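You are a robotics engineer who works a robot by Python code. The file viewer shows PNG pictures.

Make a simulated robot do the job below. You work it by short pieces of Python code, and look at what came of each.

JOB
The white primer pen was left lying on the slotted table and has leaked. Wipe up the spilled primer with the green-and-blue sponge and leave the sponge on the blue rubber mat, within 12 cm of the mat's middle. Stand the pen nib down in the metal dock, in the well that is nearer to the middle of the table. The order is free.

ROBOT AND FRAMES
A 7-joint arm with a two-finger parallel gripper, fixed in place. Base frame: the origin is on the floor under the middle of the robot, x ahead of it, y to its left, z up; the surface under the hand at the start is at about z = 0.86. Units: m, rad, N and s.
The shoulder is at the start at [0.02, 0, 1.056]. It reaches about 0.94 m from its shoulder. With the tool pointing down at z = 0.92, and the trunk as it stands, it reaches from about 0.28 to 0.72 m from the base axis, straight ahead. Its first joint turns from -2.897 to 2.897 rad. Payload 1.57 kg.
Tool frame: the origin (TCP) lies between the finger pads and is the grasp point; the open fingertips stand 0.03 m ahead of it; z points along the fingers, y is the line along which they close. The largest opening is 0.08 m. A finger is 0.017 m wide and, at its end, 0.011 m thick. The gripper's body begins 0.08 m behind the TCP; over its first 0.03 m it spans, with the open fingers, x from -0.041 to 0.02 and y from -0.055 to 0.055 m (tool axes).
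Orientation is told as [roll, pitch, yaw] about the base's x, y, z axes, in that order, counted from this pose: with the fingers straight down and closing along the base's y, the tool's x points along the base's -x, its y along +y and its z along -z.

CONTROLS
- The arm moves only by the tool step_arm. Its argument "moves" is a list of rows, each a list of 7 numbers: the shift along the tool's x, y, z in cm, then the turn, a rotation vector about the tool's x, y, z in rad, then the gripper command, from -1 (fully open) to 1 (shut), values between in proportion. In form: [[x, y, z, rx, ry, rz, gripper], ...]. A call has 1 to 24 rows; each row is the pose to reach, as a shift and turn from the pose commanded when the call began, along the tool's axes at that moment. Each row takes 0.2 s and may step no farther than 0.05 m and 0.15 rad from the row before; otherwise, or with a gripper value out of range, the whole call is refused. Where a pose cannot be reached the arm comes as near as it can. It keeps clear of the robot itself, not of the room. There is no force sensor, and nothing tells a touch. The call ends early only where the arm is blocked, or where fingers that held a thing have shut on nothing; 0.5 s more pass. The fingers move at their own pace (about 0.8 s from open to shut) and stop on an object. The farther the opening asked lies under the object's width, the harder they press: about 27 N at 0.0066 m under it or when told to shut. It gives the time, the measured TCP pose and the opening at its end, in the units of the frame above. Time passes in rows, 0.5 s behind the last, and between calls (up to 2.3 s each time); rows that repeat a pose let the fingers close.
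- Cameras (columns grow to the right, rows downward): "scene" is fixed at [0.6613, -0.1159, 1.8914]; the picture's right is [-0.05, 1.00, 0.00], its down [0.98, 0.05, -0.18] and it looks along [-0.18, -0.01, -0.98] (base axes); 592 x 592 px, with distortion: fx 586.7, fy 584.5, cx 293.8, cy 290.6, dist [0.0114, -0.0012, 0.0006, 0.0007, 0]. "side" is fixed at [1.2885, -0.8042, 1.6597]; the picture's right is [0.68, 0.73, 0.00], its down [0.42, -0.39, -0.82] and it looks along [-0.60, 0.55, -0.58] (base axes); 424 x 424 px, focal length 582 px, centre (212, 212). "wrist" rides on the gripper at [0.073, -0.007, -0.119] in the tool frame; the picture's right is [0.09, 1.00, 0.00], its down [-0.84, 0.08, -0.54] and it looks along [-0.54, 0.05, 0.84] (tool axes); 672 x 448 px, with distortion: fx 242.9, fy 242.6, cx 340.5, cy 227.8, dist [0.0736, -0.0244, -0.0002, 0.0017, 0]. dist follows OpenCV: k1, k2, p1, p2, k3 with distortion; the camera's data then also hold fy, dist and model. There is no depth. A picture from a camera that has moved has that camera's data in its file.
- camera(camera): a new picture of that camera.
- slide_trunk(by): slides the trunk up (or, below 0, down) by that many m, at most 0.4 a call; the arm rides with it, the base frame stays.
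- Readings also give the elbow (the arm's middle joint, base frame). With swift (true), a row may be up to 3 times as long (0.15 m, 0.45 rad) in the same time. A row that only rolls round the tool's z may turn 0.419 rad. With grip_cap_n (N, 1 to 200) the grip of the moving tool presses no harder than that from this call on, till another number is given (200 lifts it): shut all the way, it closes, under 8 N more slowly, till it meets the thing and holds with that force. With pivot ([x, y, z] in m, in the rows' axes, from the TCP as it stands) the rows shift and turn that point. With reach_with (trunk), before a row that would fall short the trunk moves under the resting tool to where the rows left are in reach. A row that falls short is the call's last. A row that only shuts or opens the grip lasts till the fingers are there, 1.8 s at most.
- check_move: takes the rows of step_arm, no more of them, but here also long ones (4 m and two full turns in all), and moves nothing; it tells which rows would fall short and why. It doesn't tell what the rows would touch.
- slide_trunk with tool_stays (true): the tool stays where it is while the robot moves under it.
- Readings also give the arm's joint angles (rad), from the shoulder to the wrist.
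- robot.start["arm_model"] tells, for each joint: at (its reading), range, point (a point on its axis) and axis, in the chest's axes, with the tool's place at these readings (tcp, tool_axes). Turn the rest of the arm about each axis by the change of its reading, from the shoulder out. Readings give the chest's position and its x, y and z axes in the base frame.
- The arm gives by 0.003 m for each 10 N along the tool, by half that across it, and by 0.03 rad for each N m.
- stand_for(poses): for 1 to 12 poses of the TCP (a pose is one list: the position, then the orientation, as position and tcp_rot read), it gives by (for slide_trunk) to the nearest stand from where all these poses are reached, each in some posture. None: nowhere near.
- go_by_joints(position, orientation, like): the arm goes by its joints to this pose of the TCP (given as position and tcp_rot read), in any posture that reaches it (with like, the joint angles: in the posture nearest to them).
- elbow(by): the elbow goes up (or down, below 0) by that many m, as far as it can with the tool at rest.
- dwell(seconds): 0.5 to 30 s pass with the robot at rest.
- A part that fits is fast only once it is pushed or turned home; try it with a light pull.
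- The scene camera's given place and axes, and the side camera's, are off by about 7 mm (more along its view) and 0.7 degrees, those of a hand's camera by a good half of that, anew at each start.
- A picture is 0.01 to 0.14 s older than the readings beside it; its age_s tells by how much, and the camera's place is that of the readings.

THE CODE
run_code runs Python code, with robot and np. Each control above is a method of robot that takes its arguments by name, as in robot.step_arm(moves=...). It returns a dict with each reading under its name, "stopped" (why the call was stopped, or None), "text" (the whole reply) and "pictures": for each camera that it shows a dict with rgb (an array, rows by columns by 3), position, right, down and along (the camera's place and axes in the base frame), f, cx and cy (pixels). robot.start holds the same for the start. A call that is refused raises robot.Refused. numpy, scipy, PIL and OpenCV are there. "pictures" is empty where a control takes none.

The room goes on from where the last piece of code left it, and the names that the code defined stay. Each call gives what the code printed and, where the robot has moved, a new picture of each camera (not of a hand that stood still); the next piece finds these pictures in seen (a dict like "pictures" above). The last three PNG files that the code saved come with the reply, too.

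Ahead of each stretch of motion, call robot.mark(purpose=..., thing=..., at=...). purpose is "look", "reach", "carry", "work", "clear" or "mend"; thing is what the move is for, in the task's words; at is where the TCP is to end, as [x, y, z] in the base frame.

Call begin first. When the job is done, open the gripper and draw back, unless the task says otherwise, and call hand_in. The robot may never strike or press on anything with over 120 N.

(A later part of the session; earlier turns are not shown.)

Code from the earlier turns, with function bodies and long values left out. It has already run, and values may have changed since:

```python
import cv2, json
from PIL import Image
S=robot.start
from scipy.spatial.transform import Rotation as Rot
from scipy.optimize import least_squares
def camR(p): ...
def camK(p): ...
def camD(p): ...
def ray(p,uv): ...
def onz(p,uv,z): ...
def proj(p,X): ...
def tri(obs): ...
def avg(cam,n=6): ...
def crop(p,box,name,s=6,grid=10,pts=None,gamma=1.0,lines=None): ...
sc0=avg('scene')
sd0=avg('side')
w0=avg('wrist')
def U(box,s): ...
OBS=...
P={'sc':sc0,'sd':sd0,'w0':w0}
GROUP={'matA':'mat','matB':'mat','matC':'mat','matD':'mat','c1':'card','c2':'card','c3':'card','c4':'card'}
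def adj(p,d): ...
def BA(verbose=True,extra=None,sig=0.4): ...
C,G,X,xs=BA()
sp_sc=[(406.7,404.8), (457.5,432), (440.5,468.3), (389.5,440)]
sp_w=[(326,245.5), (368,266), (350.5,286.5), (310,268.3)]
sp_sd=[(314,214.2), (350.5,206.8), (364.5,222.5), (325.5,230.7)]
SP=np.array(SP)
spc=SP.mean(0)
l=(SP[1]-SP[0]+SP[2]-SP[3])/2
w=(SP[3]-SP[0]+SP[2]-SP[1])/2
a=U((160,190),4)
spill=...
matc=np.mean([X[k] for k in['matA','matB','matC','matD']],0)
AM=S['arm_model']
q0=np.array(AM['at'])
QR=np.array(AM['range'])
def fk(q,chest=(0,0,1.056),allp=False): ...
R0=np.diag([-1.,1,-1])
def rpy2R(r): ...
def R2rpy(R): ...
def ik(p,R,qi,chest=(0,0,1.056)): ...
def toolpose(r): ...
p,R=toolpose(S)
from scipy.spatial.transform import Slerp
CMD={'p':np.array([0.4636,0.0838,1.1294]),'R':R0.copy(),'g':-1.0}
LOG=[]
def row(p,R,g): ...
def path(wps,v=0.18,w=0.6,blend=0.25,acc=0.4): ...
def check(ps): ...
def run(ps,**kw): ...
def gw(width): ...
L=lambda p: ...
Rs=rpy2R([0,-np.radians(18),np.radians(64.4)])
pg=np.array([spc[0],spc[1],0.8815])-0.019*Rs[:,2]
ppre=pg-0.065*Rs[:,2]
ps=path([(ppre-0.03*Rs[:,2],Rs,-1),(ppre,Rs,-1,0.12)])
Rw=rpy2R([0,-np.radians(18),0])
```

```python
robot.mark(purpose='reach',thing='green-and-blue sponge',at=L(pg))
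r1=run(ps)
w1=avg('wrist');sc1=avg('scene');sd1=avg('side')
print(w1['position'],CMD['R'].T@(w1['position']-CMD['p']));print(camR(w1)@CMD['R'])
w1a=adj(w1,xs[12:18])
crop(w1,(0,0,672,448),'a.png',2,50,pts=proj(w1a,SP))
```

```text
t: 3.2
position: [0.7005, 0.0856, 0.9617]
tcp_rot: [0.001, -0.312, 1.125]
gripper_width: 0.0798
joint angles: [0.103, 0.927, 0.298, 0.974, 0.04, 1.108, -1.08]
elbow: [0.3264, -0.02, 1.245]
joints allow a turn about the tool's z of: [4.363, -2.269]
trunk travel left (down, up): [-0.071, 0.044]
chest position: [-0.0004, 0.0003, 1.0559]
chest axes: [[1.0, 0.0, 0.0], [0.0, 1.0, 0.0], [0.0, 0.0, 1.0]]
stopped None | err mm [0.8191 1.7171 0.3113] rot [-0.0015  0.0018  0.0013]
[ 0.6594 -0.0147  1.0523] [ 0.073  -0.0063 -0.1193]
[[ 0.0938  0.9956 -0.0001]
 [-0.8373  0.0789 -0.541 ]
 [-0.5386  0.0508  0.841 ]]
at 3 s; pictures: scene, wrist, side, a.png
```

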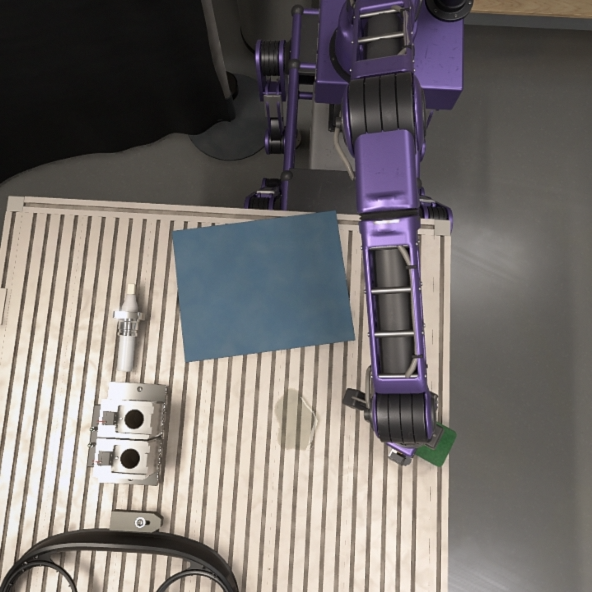

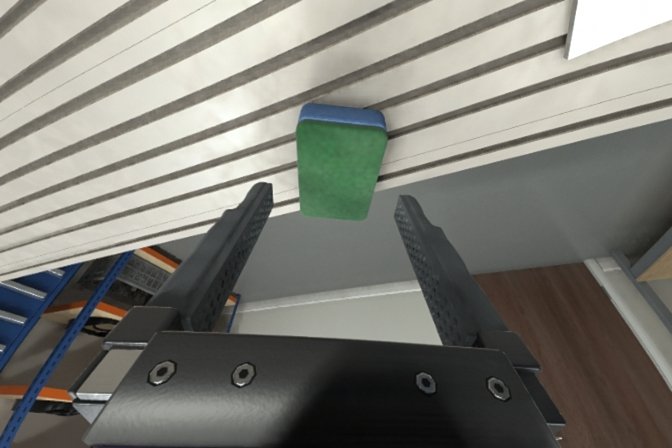

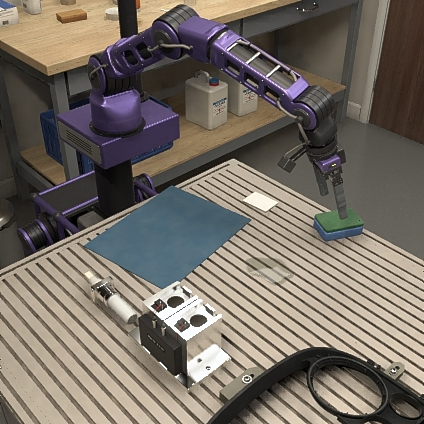

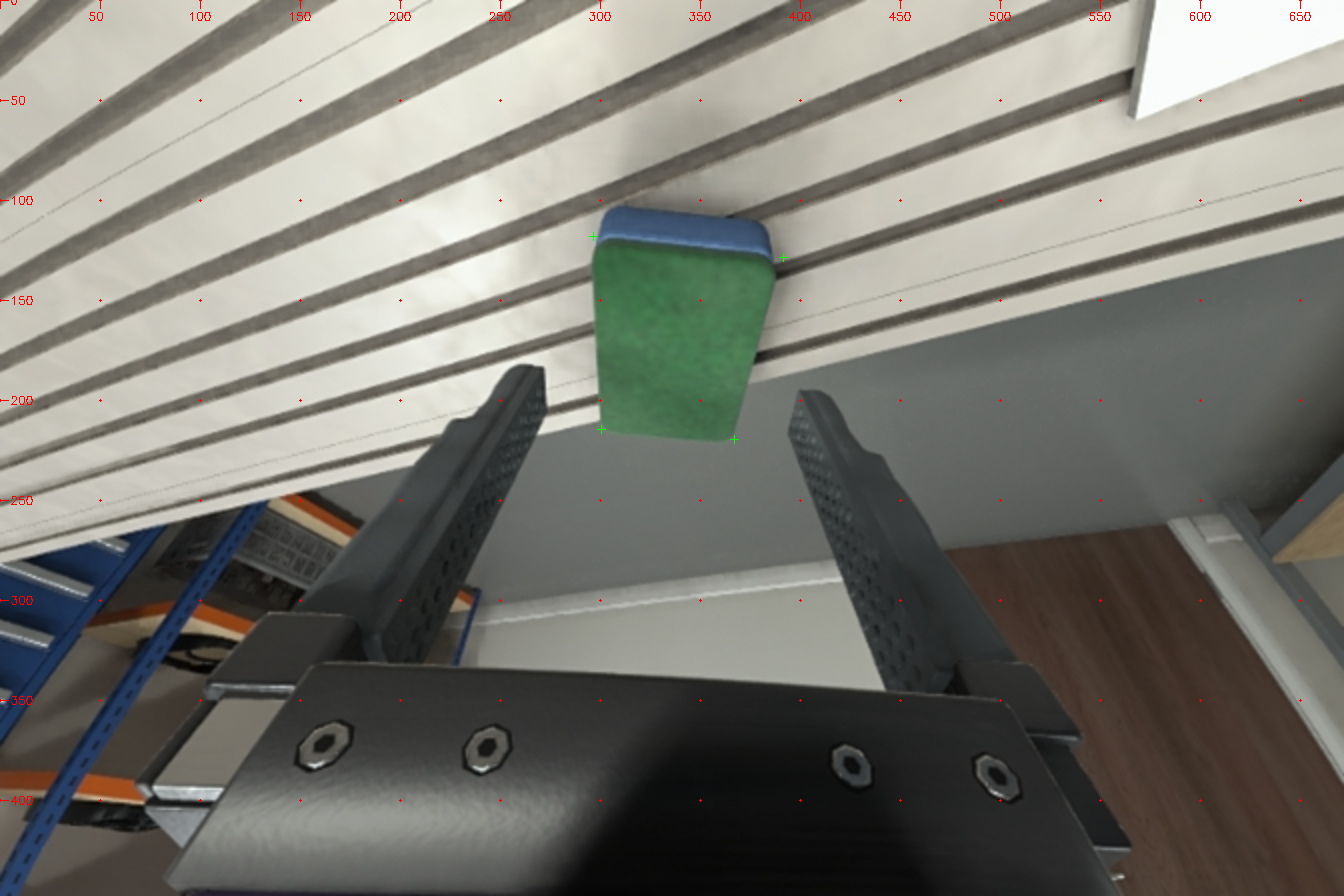

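```python
from scipy.ndimage import map_coordinates
HE_t=np.array([0.073,-0.0066,-0.1194])
HE_R=np.linalg.svd(camR(w0)@R0+camR(w1)@toolpose(r1)[1]);HE_R=HE_R[0]@HE_R[2]
WT=dict(w0);WT['position']=HE_t;WT['right'],WT['down'],WT['along']=HE_R
TB={'y0':0.0013,'pitch':0.025,'sl':0.0,'z':0.862}
def slots(cam,step=0.04):
    g=cam['rgb'].astype(float).mean(2);out=[];H,Wd=g.shape
    t=np.linspace(-0.0105,0.0105,85)
    for k in range(-23,5):
        for x in np.arange(0.38,1.0,step):
            y=TB['y0']+k*TB['pitch']+TB['sl']*(x-0.6)
            if 0.46<x<0.92 and -0.47<y<-0.28: continue
            Xs=np.c_[np.full(85,x),y+t,np.full(85,TB['z'])]
            Xc=(Xs-cam['position'])@camR(cam).T
            if Xc[:,2].min()<0.03 or np.abs(Xc[:,:2]/Xc[:,2:]).max()>1.35: continue
            uv=proj(cam,Xs)
            if uv.min()<3 or uv[:,0].max()>Wd-4 or uv[:,1].max()>H-4 or np.linalg.norm(uv[0]-uv[-1])<7: continue
            v=map_coordinates(g,[uv[:,1],uv[:,0]],order=1)
            a_,b_=v[:6].mean(),v[-6:].mean()
            if min(a_,b_)<140 or abs(a_-b_)>12 or v.min()>0.72*min(a_,b_): continue
            d=np.linspace(a_,b_,85)-v;wgt=np.clip((d/d.max()-0.25)/0.3,0,1)
            wd=wgt.sum()*0.00025
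            if not 0.0045<wd<0.0095: continue
            out.append((k,*proj(cam,[x,y+(wgt*t).sum()/wgt.sum(),TB['z']])))
    return np.array(out)
P['w1']=w1;C['w1']=w1a
SL={n:slots(C[n]) for n in P};print({n:len(v) for n,v in SL.items()})
OBS['c3']['w1']=(568.8,59.2)
FT=np.array([(271.2,182.7),(273,206),(399,194.3),(393.3,216.3)])
def BA(verbose=True,sig=0.4,show=None):
    names=list(OBS); groups=sorted(set(GROUP.values())); ws=[n for n in P if n[0]=='w']
    X0=np.array([tri([(C.get(n,P[n]),np.array(uv)) for n,uv in OBS[k].items()])[0] for k in names])
    x0=np.r_[np.zeros(18),np.zeros(6*len(ws)),[np.mean([X0[i,2] for i,k in enumerate(names) if GROUP.get(k)==g]) for g in groups],X0.ravel(),TB['y0'],0.025,0,0.041]
    per={n:([i for i,k in enumerate(names) if n in OBS[k]],np.array([OBS[k][n] for k in names if n in OBS[k]])) for n in P}
    o=18+6*len(ws)
    def un(x):
        C={'sc':adj(P['sc'],x[:6]),'sd':adj(P['sd'],x[6:12])}
        for j,n in enumerate(ws): C[n]=adj(P[n],x[12:18]+x[18+6*j:24+6*j])
        return C,dict(zip(groups,x[o:o+len(groups)])),x[o+len(groups):-4].reshape(-1,3)
    pr=np.array([.005,.005,.008,.008,.008,.008])
    def slr(C,G,x,n):
        s=SL[n];Q=onz(C[n],s[:,1:],G['table'])
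        dist=np.linalg.norm(Q-C[n]['position'],axis=1)
        return (Q[:,1]-(x[-4]+s[:,0]*x[-3]+x[-2]*(Q[:,0]-0.6)))/np.hypot(dist/C[n]['f']*0.5,0.0005)/np.sqrt(max(1,len(s)/30))
    def ftr(x): 
        h=x[-1];return (proj(adj(WT,x[12:18]),[[.0085,-h,.03],[-.0085,-h,.03],[.0085,h,.03],[-.0085,h,.03]])-FT)
    def f(x):
        C,G,X=un(x); r=[x[:6]/pr,x[6:12]/pr,x[12:18]/(pr*.55),(x[18:o].reshape(-1,6)/[.0006,.0006,.0006,.0015,.0015,.0015]).ravel()]
        for n,(idx,uv) in per.items():
            if len(idx): r.append(((proj(C[n],X[idx])-uv)/(sig if n in('sc','sd','w0') else 0.7)).ravel())
        r.append([(X[i,2]-G[GROUP[k]])/.0002 for i,k in enumerate(names) if k in GROUP])
        r.append([(G['table']-0.86)/0.005,(x[-1]-0.0405)/0.001])
        for n in SL:
            if len(SL[n]): r.append(slr(C,G,x,n))
        r.append((ftr(x)/[0.8,1.2]).ravel())
        return np.concatenate(r)
    s=least_squares(f,x0,x_scale=0.001,loss='soft_l1',f_scale=2)
    C_,G,X=un(s.x); cov=np.linalg.inv(s.jac.T@s.jac); sdv=np.sqrt(np.diag(cov))
    TB.update(y0=s.x[-4],pitch=s.x[-3],sl=s.x[-2],z=G['table'])
    if verbose:
        print('cost',s.cost);print(s.x[:o].reshape(-1,6));print('sd he',sdv[12:18]);print({k:round(float(v),4) for k,v in G.items()},sdv[o:o+len(groups)]);print('tb',s.x[-4:]*1000,'ft',ftr(s.x).ravel())
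        for i,k in enumerate(names):
            if show is None or k in show: print(k,X[i],sdv[o+len(groups)+3*i:][:3],{n:tuple(np.round(proj(C_[n],X[i])-uv,1).tolist()) for n,uv in OBS[k].items()})
    return C_,G,dict(zip(names,X)),s.x
C,G,X,xs=BA(show=['c3','well1','well2','nib','matC'])
SP=np.array([tri([(C['sc'],np.array(u1)),(C['w0'],np.array(u2)),(C['sd'],np.array(u3))])[0] for u1,u2,u3 in zip(sp_sc,sp_w,sp_sd)]);print(SP,SP.mean(0))
print((onz(C['w1'],[(296.3,135),(299.5,205),(387.5,138),(368,212)],0.89)-CMD['p'])@CMD['R'])
```

```text
{'sc': 220, 'sd': 179, 'w0': 111, 'w1': 35}
cost 11.634991185152302
[[ 0.0033 -0.0024  0.0021 -0.0026  0.0046 -0.0006]
 [-0.0044 -0.0027 -0.0007 -0.0101 -0.     -0.0023]
 [ 0.0028 -0.0013  0.0041 -0.0007  0.0042 -0.0038]
 [ 0.     -0.0002  0.0001  0.0002  0.0006 -0.0004]
 [-0.0002  0.0001 -0.     -0.0003 -0.0005 -0.0001]]
sd he [0.0005 0.0006 0.0016 0.0027 0.0026 0.0027]
{'card': 0.8647, 'mat': 0.862, 'table': 0.8599} [0.0015 0.0016 0.0015]
tb [ 2.6052 25.0077 -2.8577 40.9835] ft [ 0.2666 -0.2161 -0.0036  0.3191  0.0563 -0.3334  0.0313  0.2046]
matC [ 0.553  -0.0062  0.8619] [0.0012 0.001  0.0016] {'sc': (0.1, 0.0), 'sd': (0.2, -0.3), 'w0': (-0.2, -0.0)}
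c3 [0.5512 0.0878 0.8647] [0.001  0.0008 0.0015] {'sc': (0.0, 0.1), 'sd': (-0.1, -0.1), 'w0': (-0.1, -0.1), 'w1': (-0.1, 0.0)}
well1 [ 0.7056 -0.3578  0.9434] [0.0019 0.0019 0.0018] {'sc': (0.0, 0.0), 'sd': (-0.0, -0.0)}
well2 [ 0.7658 -0.358   0.9433] [0.0019 0.0019 0.0018] {'sc': (0.1, 0.1), 'sd': (-0.1, -0.0)}
nib [ 0.4788 -0.4007  0.8884] [0.002  0.0021 0.002 ] {'sc': (0.0, 0.0), 'sd': (-0.0, -0.0)}
[[0.6609 0.0818 0.8898]
 [0.7006 0.1654 0.8913]
 [0.759  0.138  0.8919]
 [0.7184 0.0537 0.8902]] [0.7097 0.1097 0.8908]
[[ 0.0305 -0.0305  0.0652]
 [-0.0362 -0.031   0.0868]
 [ 0.0351  0.0333  0.0637]
 [-0.0375  0.0338  0.0872]]
at 3 s; pictures: none, as the robot has not moved
```

```python
pg=np.array([0.7097,0.1095,0.8805])-0.019*Rs[:,2]
robot.mark(purpose='reach',thing='green-and-blue sponge',at=L(pg))
ps=path([(pg,Rs,-1,0.09)])+[(pg,Rs,1)]
r2=run(ps,grip_cap_n=20)
w2=avg('wrist');sd2=avg('side')
crop(w2,(200,100,470,330),'a.png',4,20,gamma=0.7)
crop(sd2,(290,170,380,255),'b.png',10,10,gamma=0.8)
```

```text
t: 7.2
position: [0.7078, 0.105, 0.8991]
tcp_rot: [-0.004, -0.313, 1.124]
gripper_width: 0.0296
joint angles: [0.068, 1.023, 0.29, 0.972, 0.03, 1.005, -1.072]
elbow: [0.3454, -0.0104, 1.2153]
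joints allow a turn about the tool's z of: [4.363, -2.269]
trunk travel left (down, up): [-0.071, 0.044]
chest position: [-0.0005, 0.0003, 1.0559]
chest axes: [[1.0, 0.0, 0.0002], [0.0, 1.0, 0.0], [-0.0002, 0.0, 1.0]]
stopped None | err mm [0.6369 0.7949 0.5299] rot [-0.0027 -0.0029 -0.0012]
at 7 s; pictures: scene, wrist, side, a.png, b.png
```

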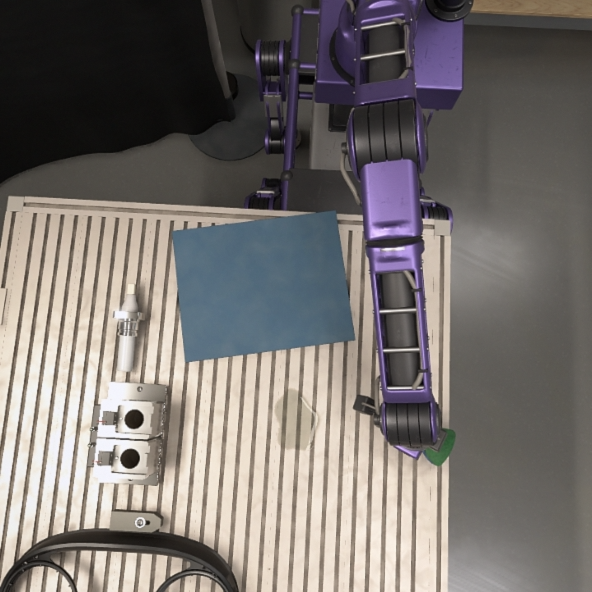

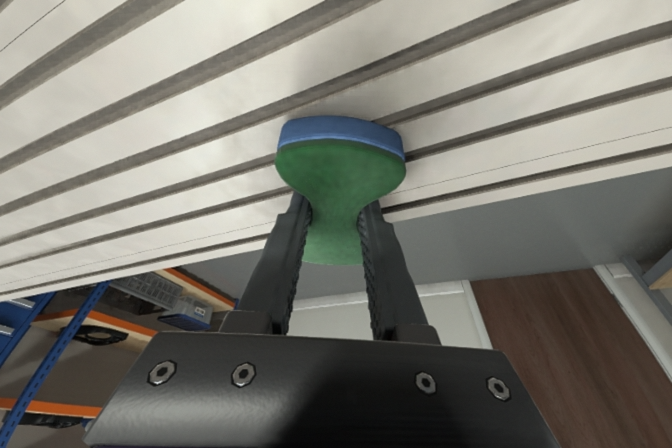

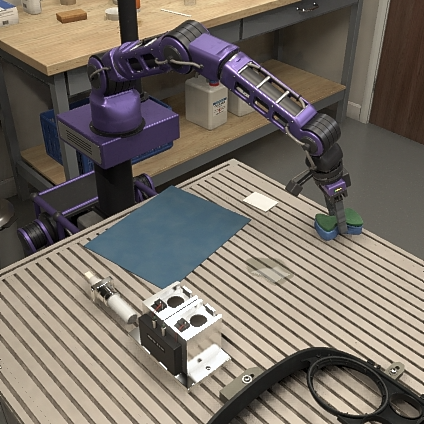

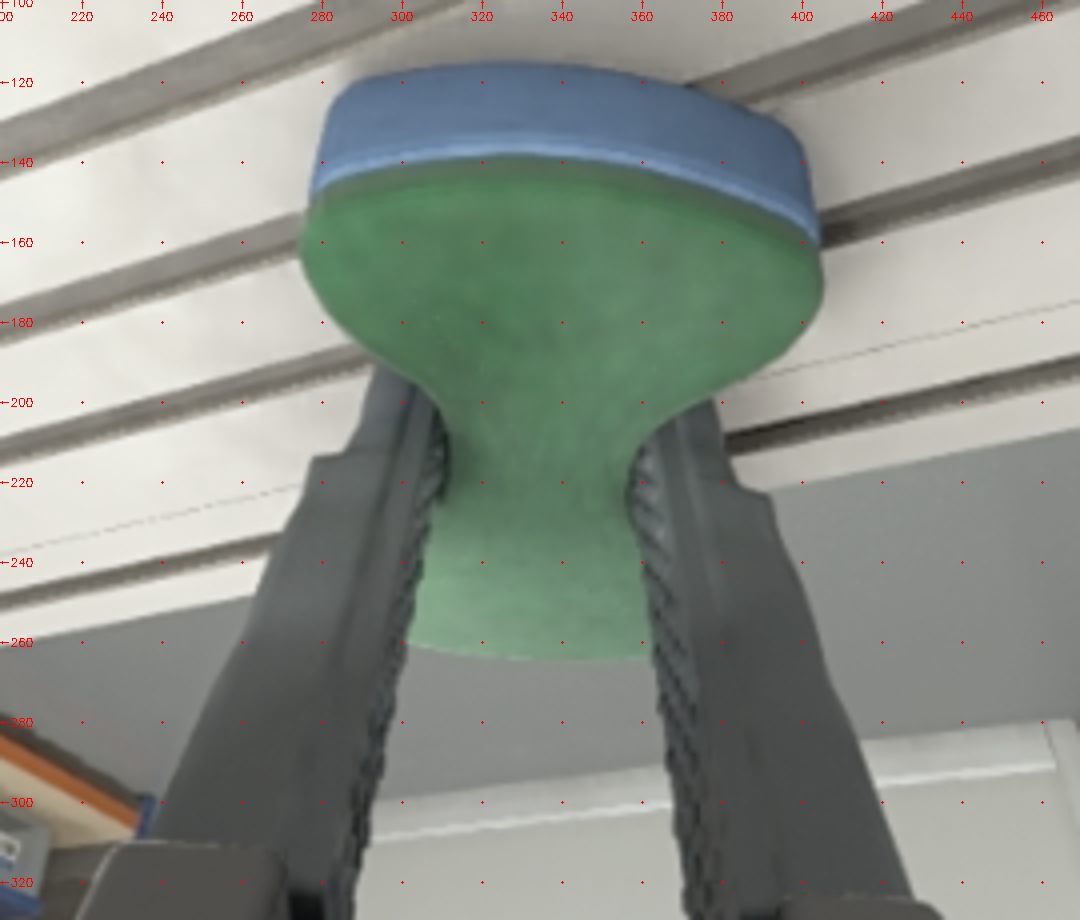

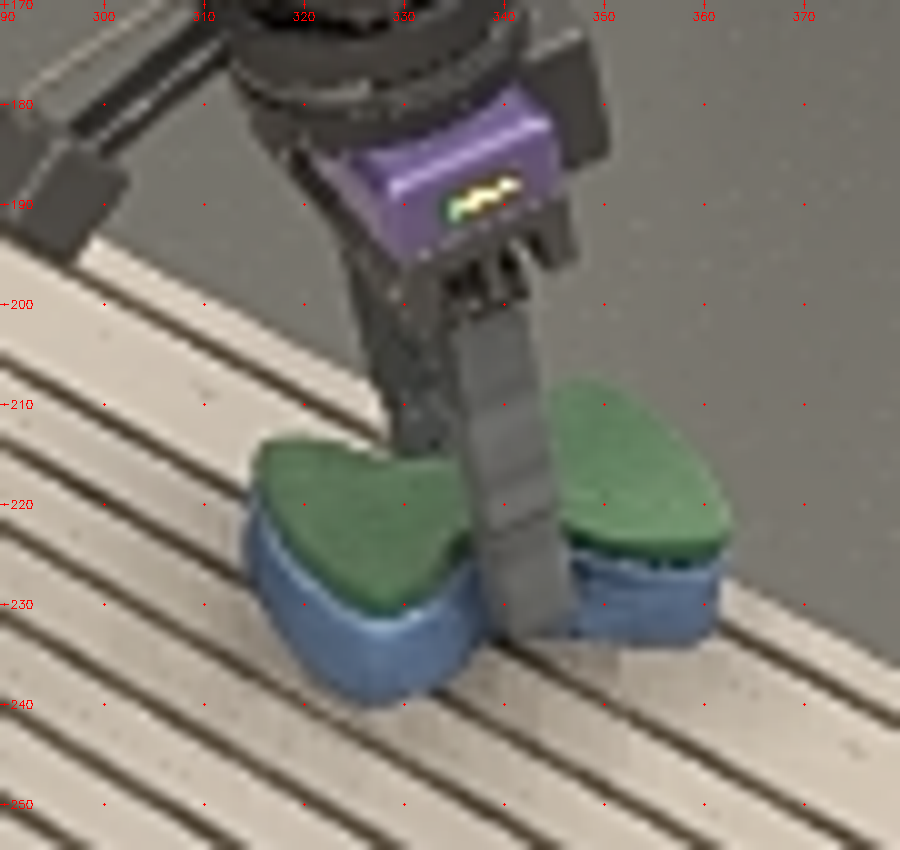

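```python
gS=gw(0.043)
zg=pg[2]
def tcpS(x,y,dz,R=None):
    R=Rw if R is None else R
    p=np.array([x,y,0])-0.019*R[:,2];p[2]=zg+dz;return p
pA=tcpS(0.716,-0.022,-0.003)
Rm=rpy2R([0,-np.radians(18),np.radians(60)]);Rn=rpy2R([0,-np.radians(18),np.radians(2)])
ps=path([(pg+[0,-0.004,0.03],Rm,gS,0.07),(tcpS(0.716,-0.018,0.025),Rn,gS),(pA,Rw,gS,0.05)])
print(len(ps),check(ps))
robot.mark(purpose='carry',thing='green-and-blue sponge to the spilled primer',at=L(pA))
r3=run(ps)
w3=avg('wrist');sd3=avg('side')
crop(w3,(100,40,470,330),'a.png',3,20,gamma=0.9)
crop(sd3,(230,200,350,300),'b.png',9,10,gamma=0.8)
```

```text
16 every row is in reach
t: 10.7
position: [0.7111, -0.0205, 0.8976]
tcp_rot: [0.002, -0.32, 0.003]
gripper_width: 0.0423
joint angles: [-0.014, 0.885, -0.087, 1.218, 0.119, 0.724, -0.11]
elbow: [0.3178, 0.0014, 1.2561]
joints allow a turn about the tool's z of: [3.491, -3.491]
trunk travel left (down, up): [-0.071, 0.044]
chest position: [-0.0006, 0.0003, 1.056]
chest axes: [[1.0, 0.0, 0.0002], [0.0, 1.0, 0.0], [-0.0002, 0.0, 1.0]]
stopped None | err mm [0.9713 1.5    2.0299] rot [ 0.0019 -0.0058  0.0036]
at 11 s; pictures: scene, wrist, side, a.png, b.png
```

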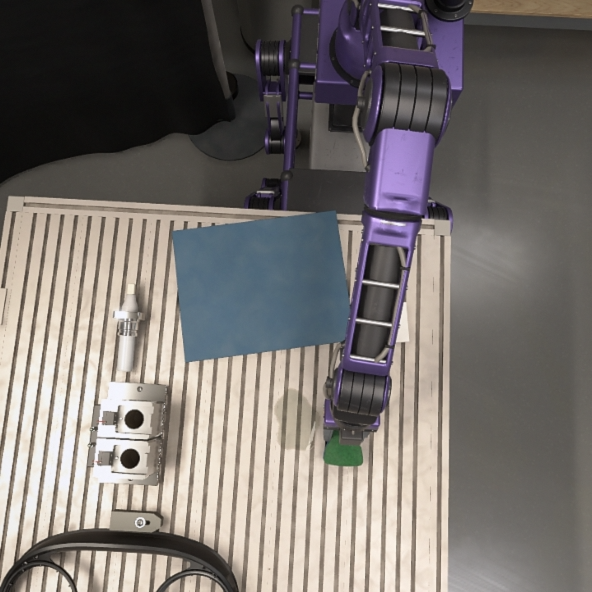

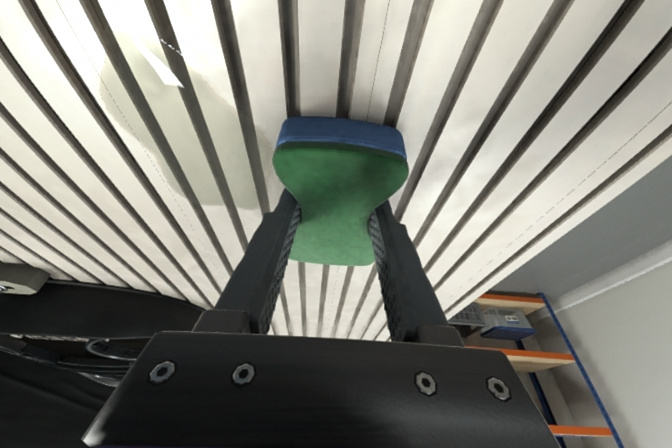

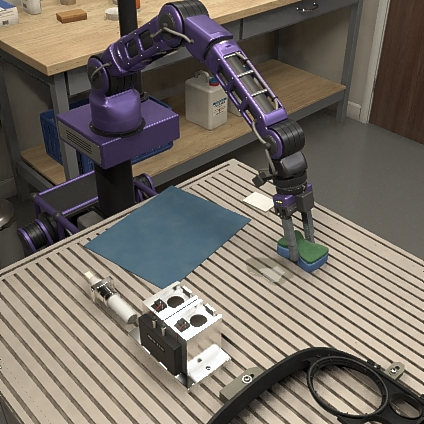

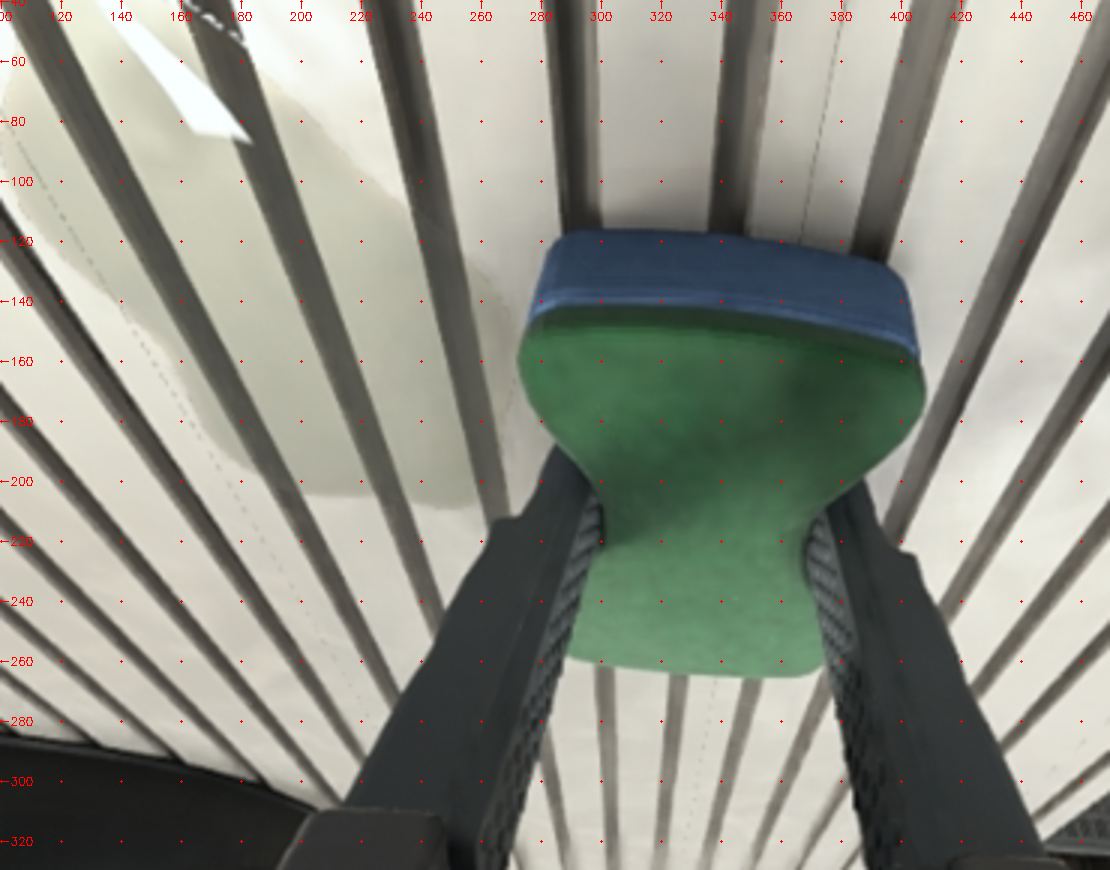

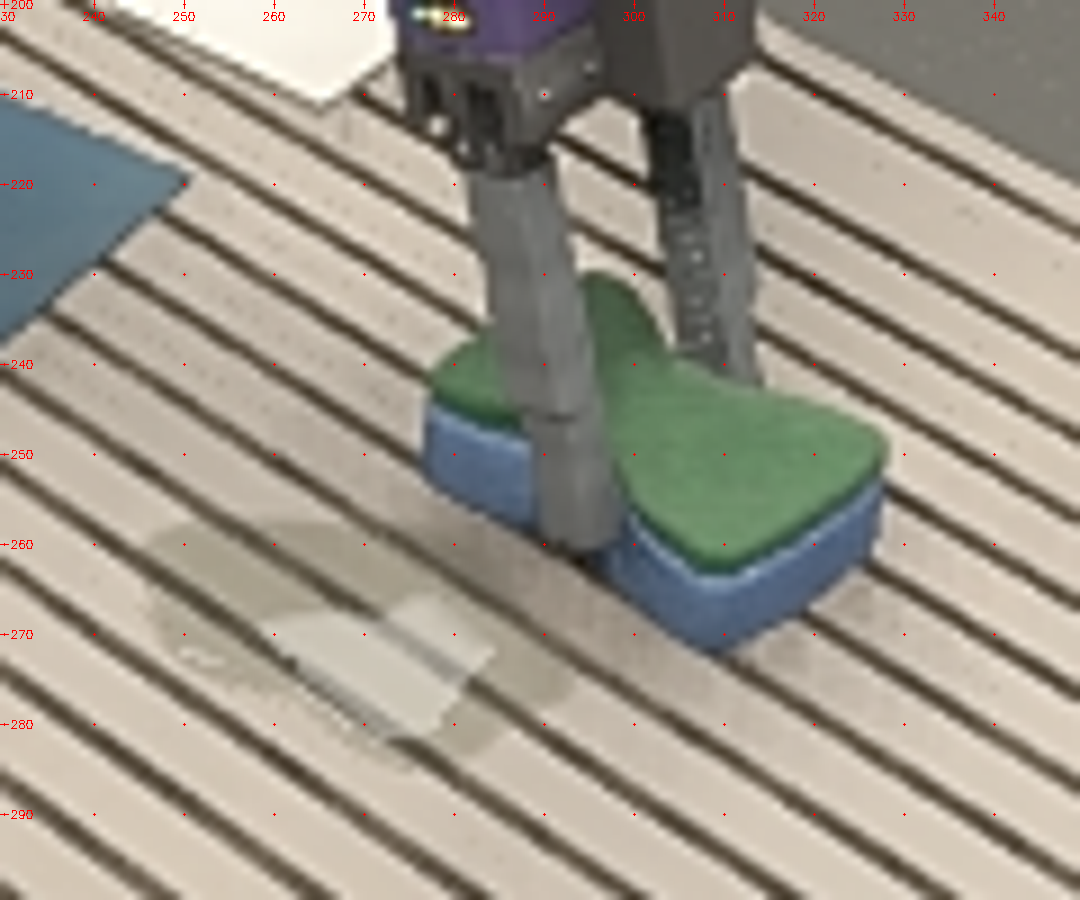

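```python
pB=tcpS(0.716,-0.178,-0.003)
ps=path([(pB,Rw,gS,0.055)]);print(len(ps))
robot.mark(purpose='work',thing='spilled primer',at=L(pB))
r4=run(ps)
w4=avg('wrist');sd4=avg('side');sc4=avg('scene')
crop(w4,(230,0,672,300),'a.png',3,20,gamma=1.3)
crop(sc4,(215,360,365,480),'b.png',7,10,gamma=1.3)
```

```text
17
t: 14.3
position: [0.7103, -0.1756, 0.8976]
tcp_rot: [0.004, -0.318, 0.002]
gripper_width: 0.0423
joint angles: [0.269, 0.956, -0.021, 1.075, 0.148, 0.81, -0.368]
elbow: [0.3239, -0.0859, 1.2355]
joints allow a turn about the tool's z of: [3.665, -3.142]
trunk travel left (down, up): [-0.071, 0.044]
chest position: [-0.0005, 0.0004, 1.0559]
chest axes: [[1.0, 0.0, 0.0002], [0.0, 1.0, -0.0001], [-0.0002, 0.0001, 1.0]]
stopped None | err mm [0.1713 2.4    2.0299] rot [ 0.0038 -0.0038  0.0032]
at 14 s; pictures: scene, wrist, side, a.png, b.png
```

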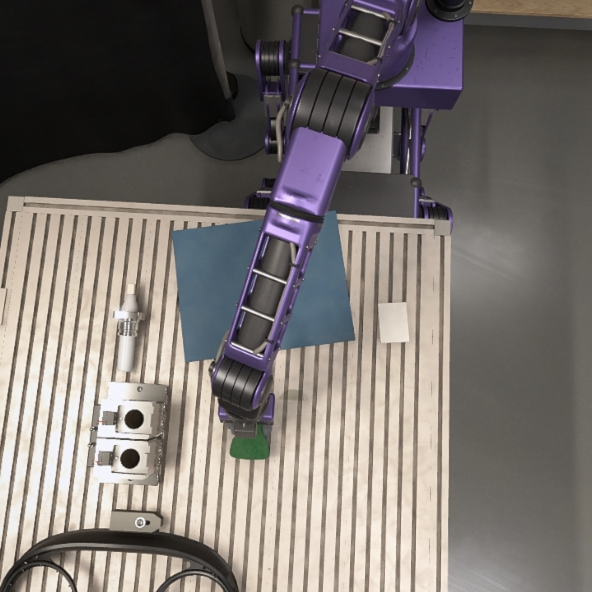

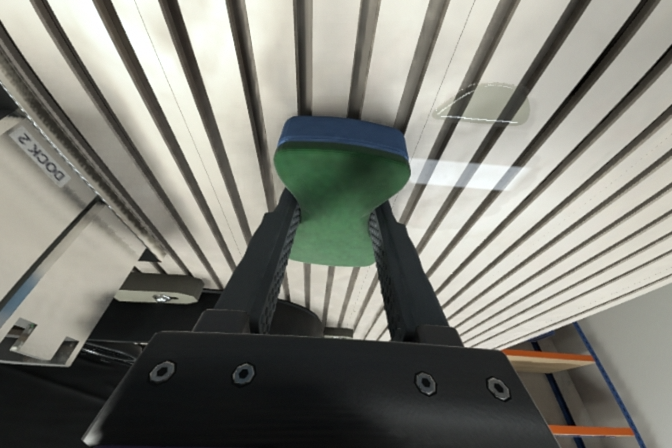

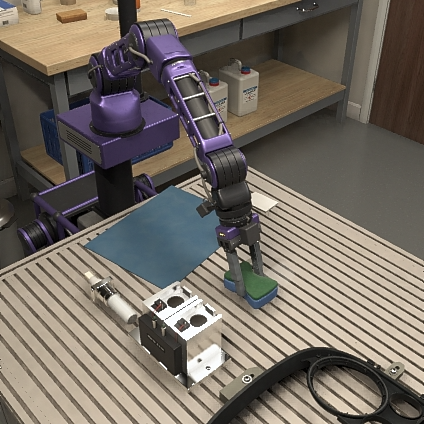

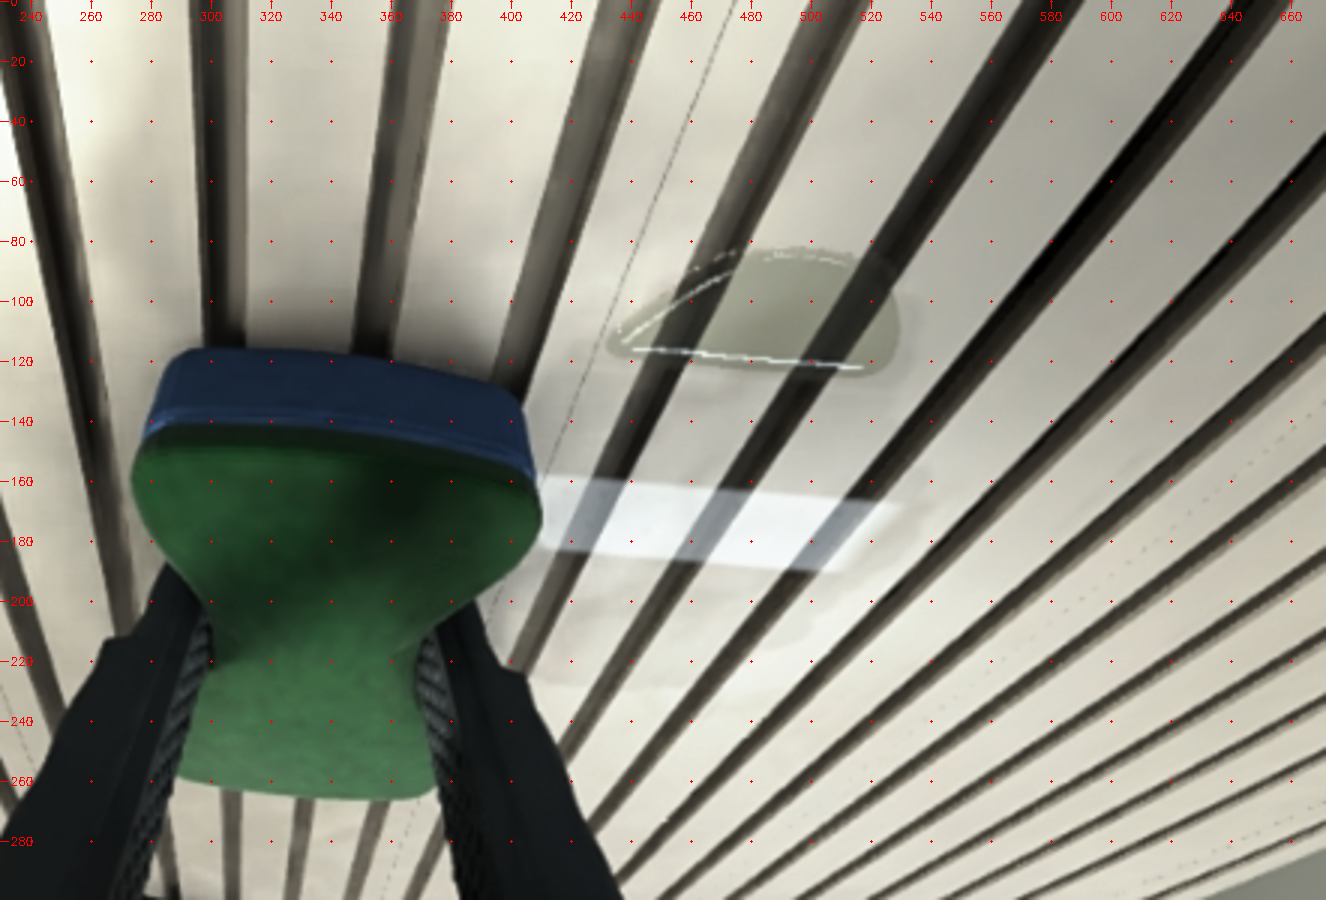

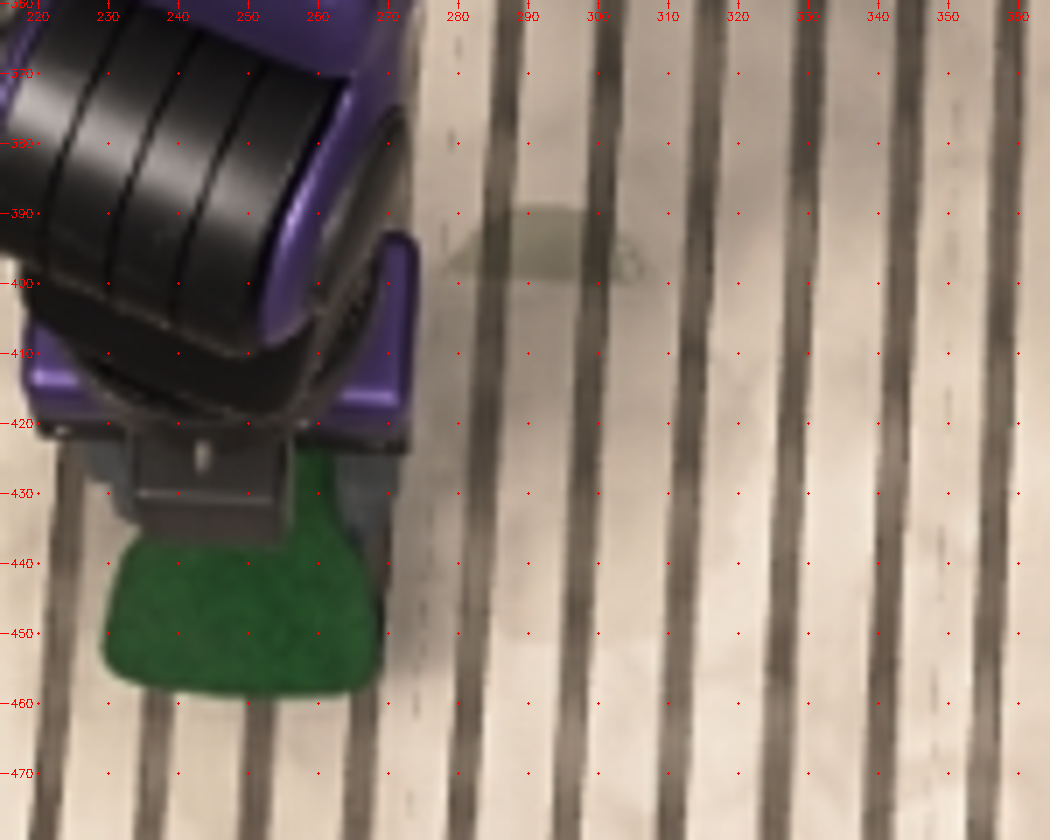

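```python
pC=tcpS(0.674,-0.028,-0.003)
ps=path([(tcpS(0.674,-0.176,-0.003),Rw,gS,0.06),(pC,Rw,gS,0.055)]);print(len(ps))
robot.mark(purpose='work',thing='spilled primer',at=L(pC))
r5=run(ps)
w5=avg('wrist');sd5=avg('side');sc5=avg('scene')
crop(w5,(0,0,420,300),'a.png',3,20,gamma=1.5)
crop(sc5,(215,360,365,480),'b.png',7,10,gamma=1.5)
crop(sd5,(210,200,330,310),'c.png',8,10,gamma=1.3)
```

```text
20
t: 18.6
position: [0.6685, -0.0283, 0.8968]
tcp_rot: [-0.002, -0.314, -0.004]
gripper_width: 0.0424
joint angles: [-0.005, 0.77, -0.079, 1.44, 0.112, 0.621, -0.119]
elbow: [0.2958, -0.004, 1.2911]
joints allow a turn about the tool's z of: [3.665, -3.491]
trunk travel left (down, up): [-0.071, 0.044]
chest position: [-0.0006, 0.0003, 1.056]
chest axes: [[1.0, 0.0, 0.0002], [0.0, 1.0, 0.0], [-0.0002, 0.0, 1.0]]
stopped None | err mm [ 0.3713 -0.3     1.2299] rot [-0.0019  0.0002 -0.0046]
at 19 s; pictures: scene, wrist, side, a.png, b.png, c.png
```

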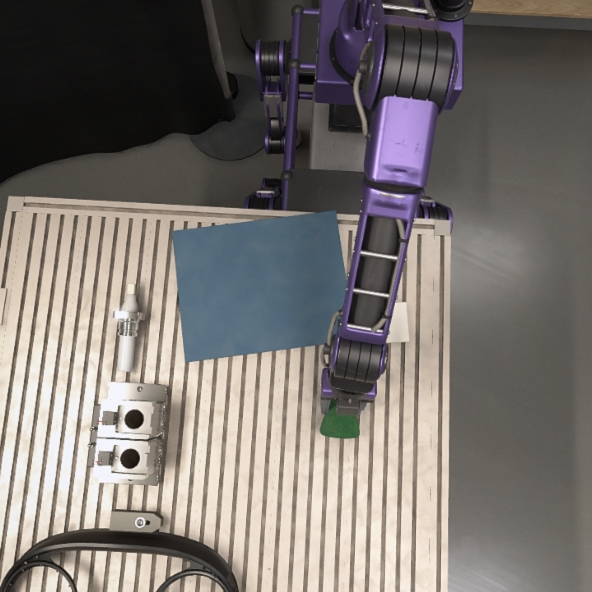

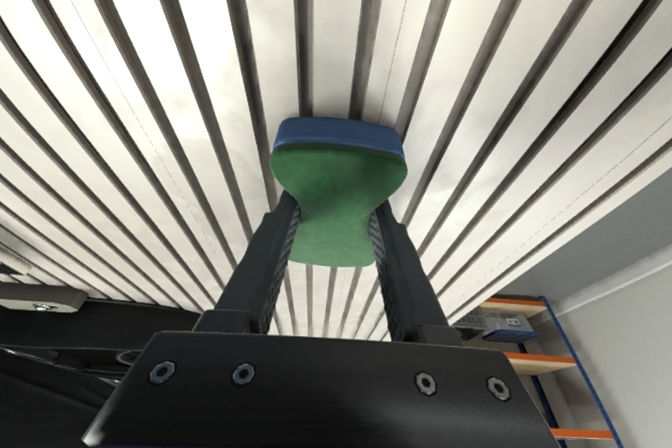

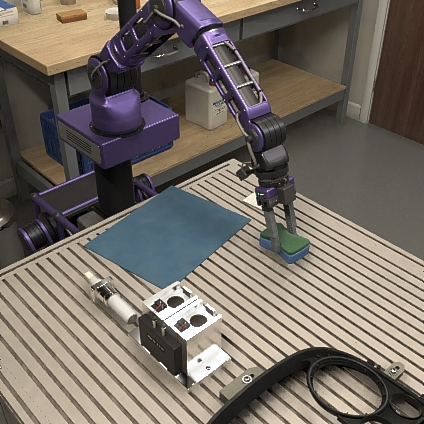

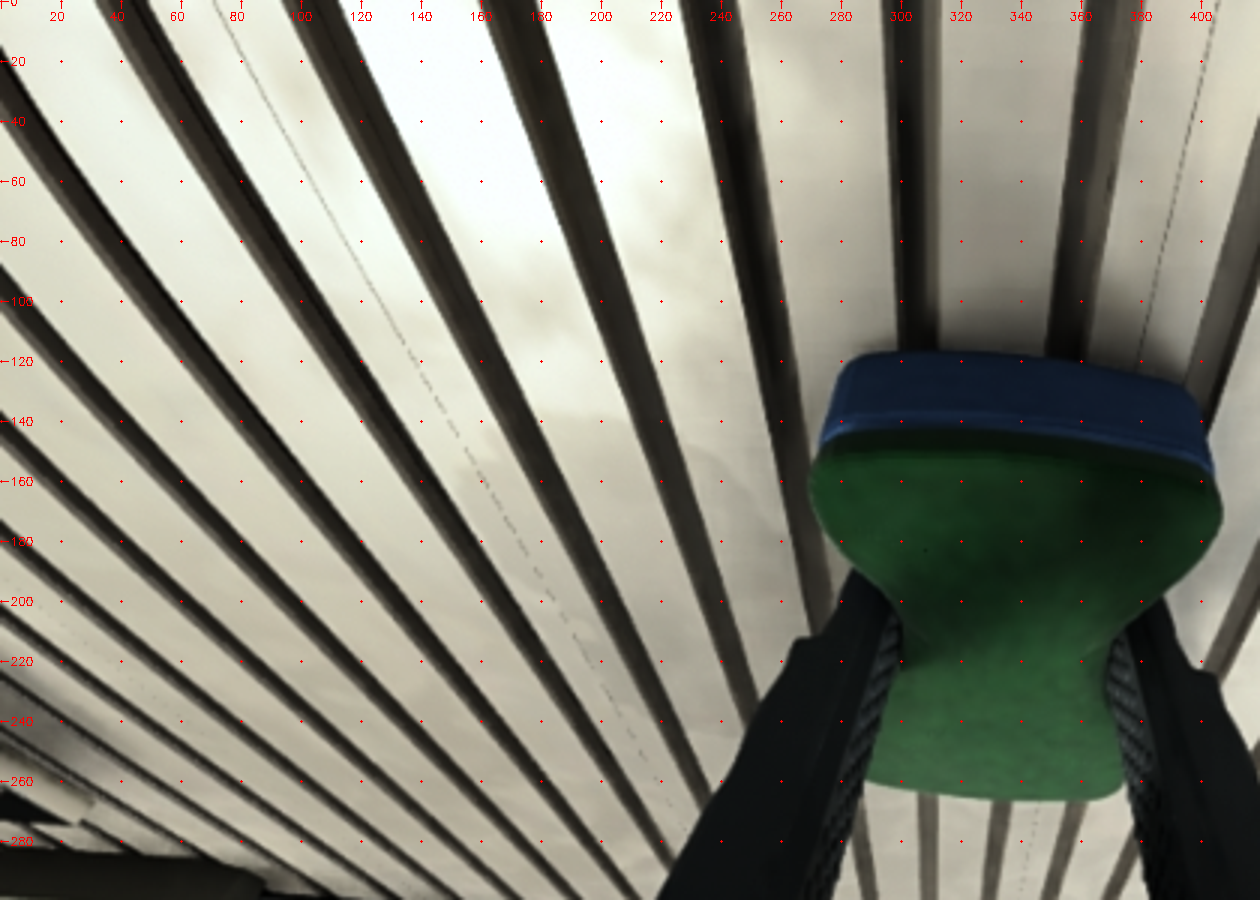

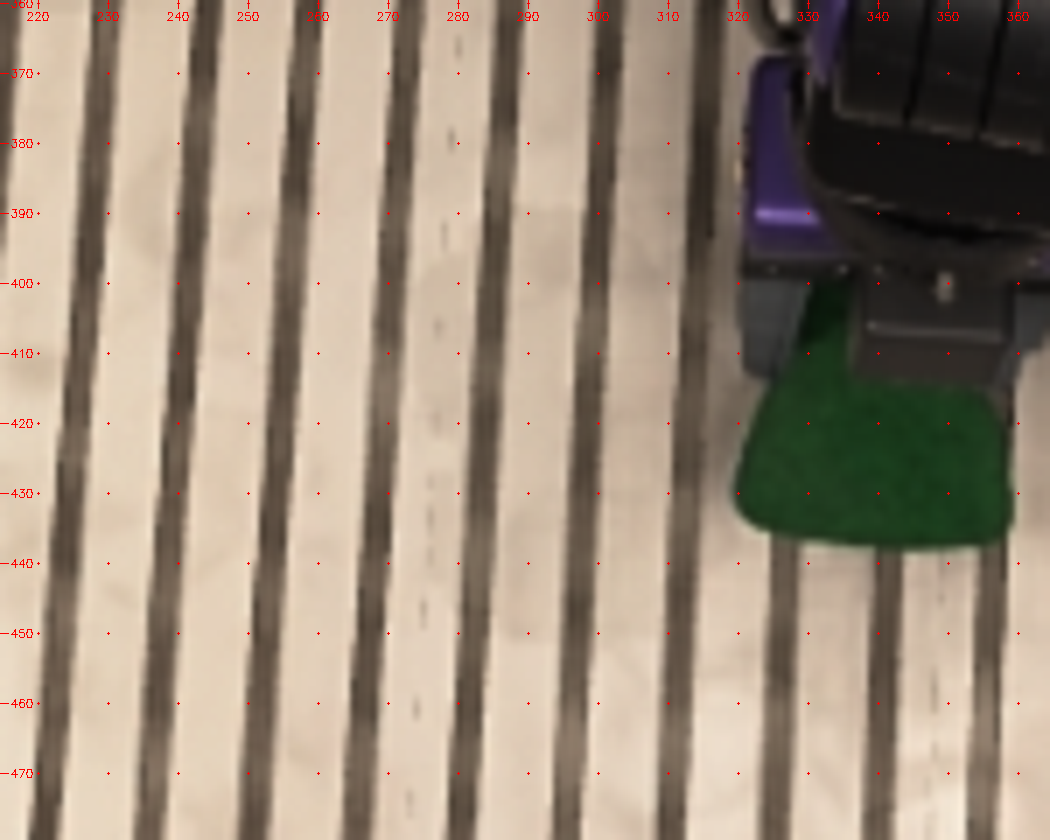

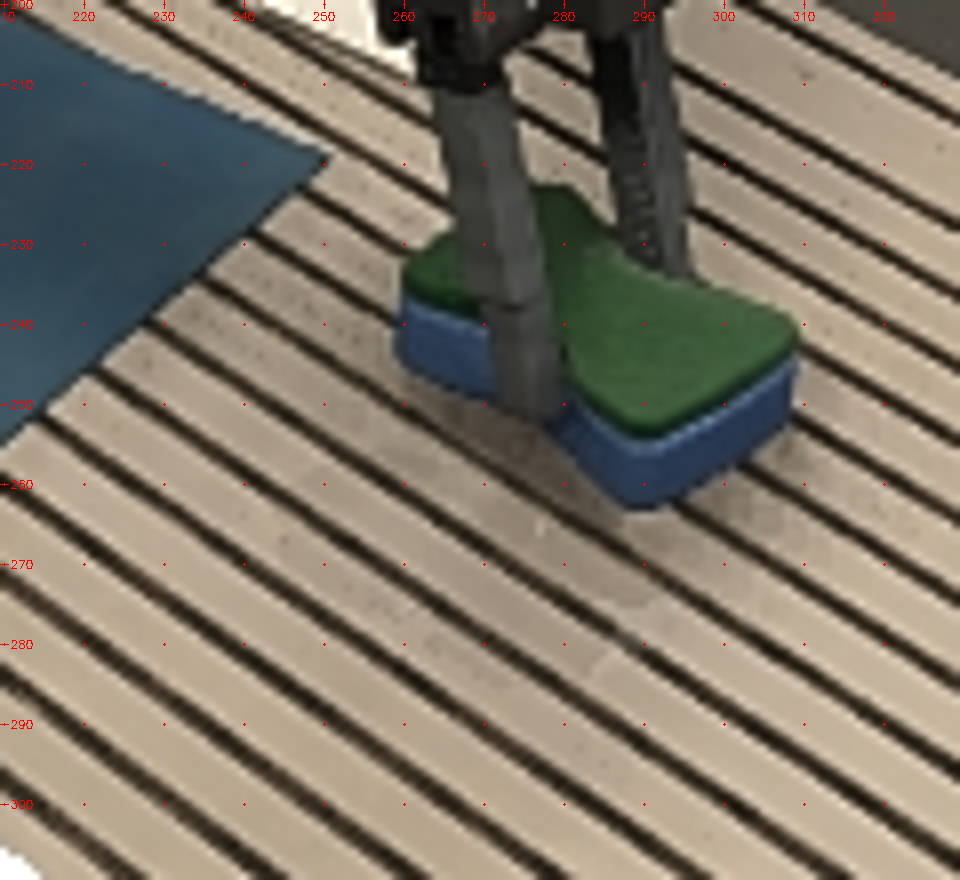

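```python
def ortho(cam,x0,x1,y0,y1,z,res=0.0004):
    xs_,ys_=np.arange(x0,x1,res),np.arange(y0,y1,res)
    XX,YY=np.meshgrid(xs_,ys_,indexing='ij')
    uv=proj(cam,np.c_[XX.ravel(),YY.ravel(),np.full(XX.size,z)]).astype(np.float32).reshape(*XX.shape,2)
    return cv2.remap(cam['rgb'],uv[...,0],uv[...,1],cv2.INTER_CUBIC)
def enh(im):
    f=cv2.GaussianBlur(im.astype(np.float32),(0,0),1.2);g=f.mean(2);m=g>150
    lo,hi=np.percentile(g[m],[15,99]);a_=np.clip((g-lo)/(hi-lo),0,1)*255
    ch=(f[...,0]-f[...,2])/(g+1);lo,hi=np.percentile(ch[m],[2,98]);b_=np.clip((ch-lo)/(hi-lo),0,1)*255*m
    return np.vstack([a_,b_]).astype(np.uint8)
bx=(0.61,0.79,-0.21,-0.02,0.86)
Image.fromarray(np.hstack([enh(ortho(adj(w4,xs[12:18]),*bx)),enh(ortho(adj(w5,xs[12:18]),*bx)),enh(ortho(adj(sc5,xs[:6]),*bx))])).save('a.png')
```

```text
at 19 s; pictures: a.png
```

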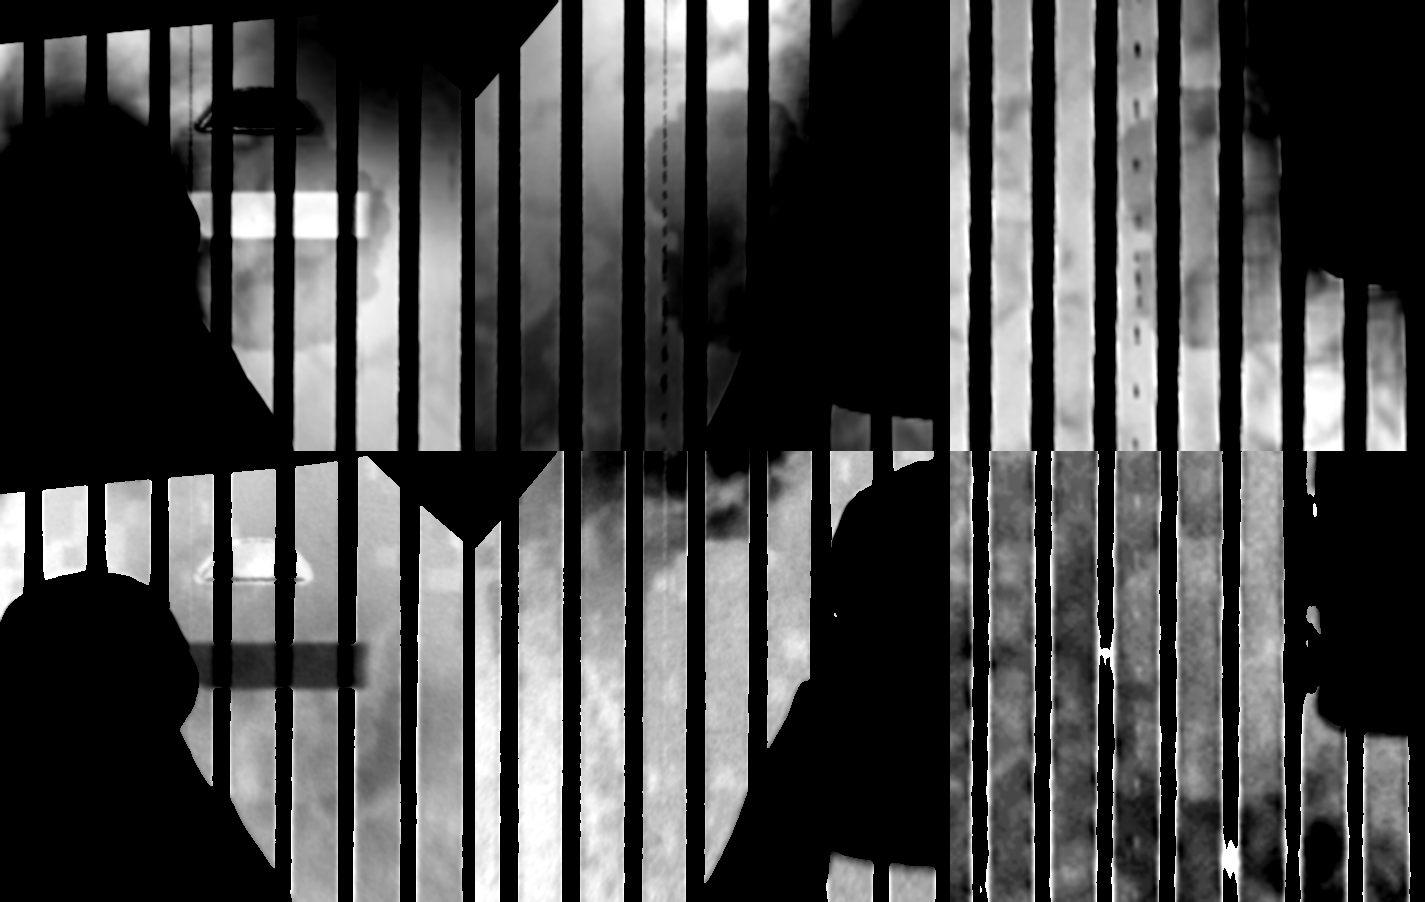

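```python
pD=tcpS(0.697,-0.180,-0.0035)
ps=path([(tcpS(0.697,-0.036,-0.0035),Rw,gS,0.05),(pD,Rw,gS,0.045)]);print(len(ps))
robot.mark(purpose='work',thing='spilled primer',at=L(pD))
r6=run(ps)
w6=avg('wrist');sd6=avg('side');sc6=avg('scene')
crop(w6,(230,0,672,300),'a.png',3,20,gamma=1.3)
Image.fromarray(np.hstack([enh(ortho(adj(w4,xs[12:18]),*bx)),enh(ortho(adj(w6,xs[12:18]),*bx)),enh(ortho(adj(sc6,xs[:6]),*bx))])).save('b.png')
```

```text
21
t: 23.3
position: [0.6918, -0.1783, 0.8962]
tcp_rot: [0.004, -0.313, -0.005]
gripper_width: 0.0424
joint angles: [0.284, 0.908, -0.01, 1.173, 0.143, 0.766, -0.374]
elbow: [0.3149, -0.0857, 1.2517]
joints allow a turn about the tool's z of: [3.84, -3.142]
trunk travel left (down, up): [-0.071, 0.044]
chest position: [-0.0006, 0.0004, 1.056]
chest axes: [[1.0, 0.0, 0.0003], [0.0, 1.0, -0.0001], [-0.0003, 0.0001, 1.0]]
stopped None | err mm [0.6713 1.7    1.1299] rot [ 0.0038  0.0011 -0.0038]
at 23 s; pictures: scene, wrist, side, a.png, b.png
```

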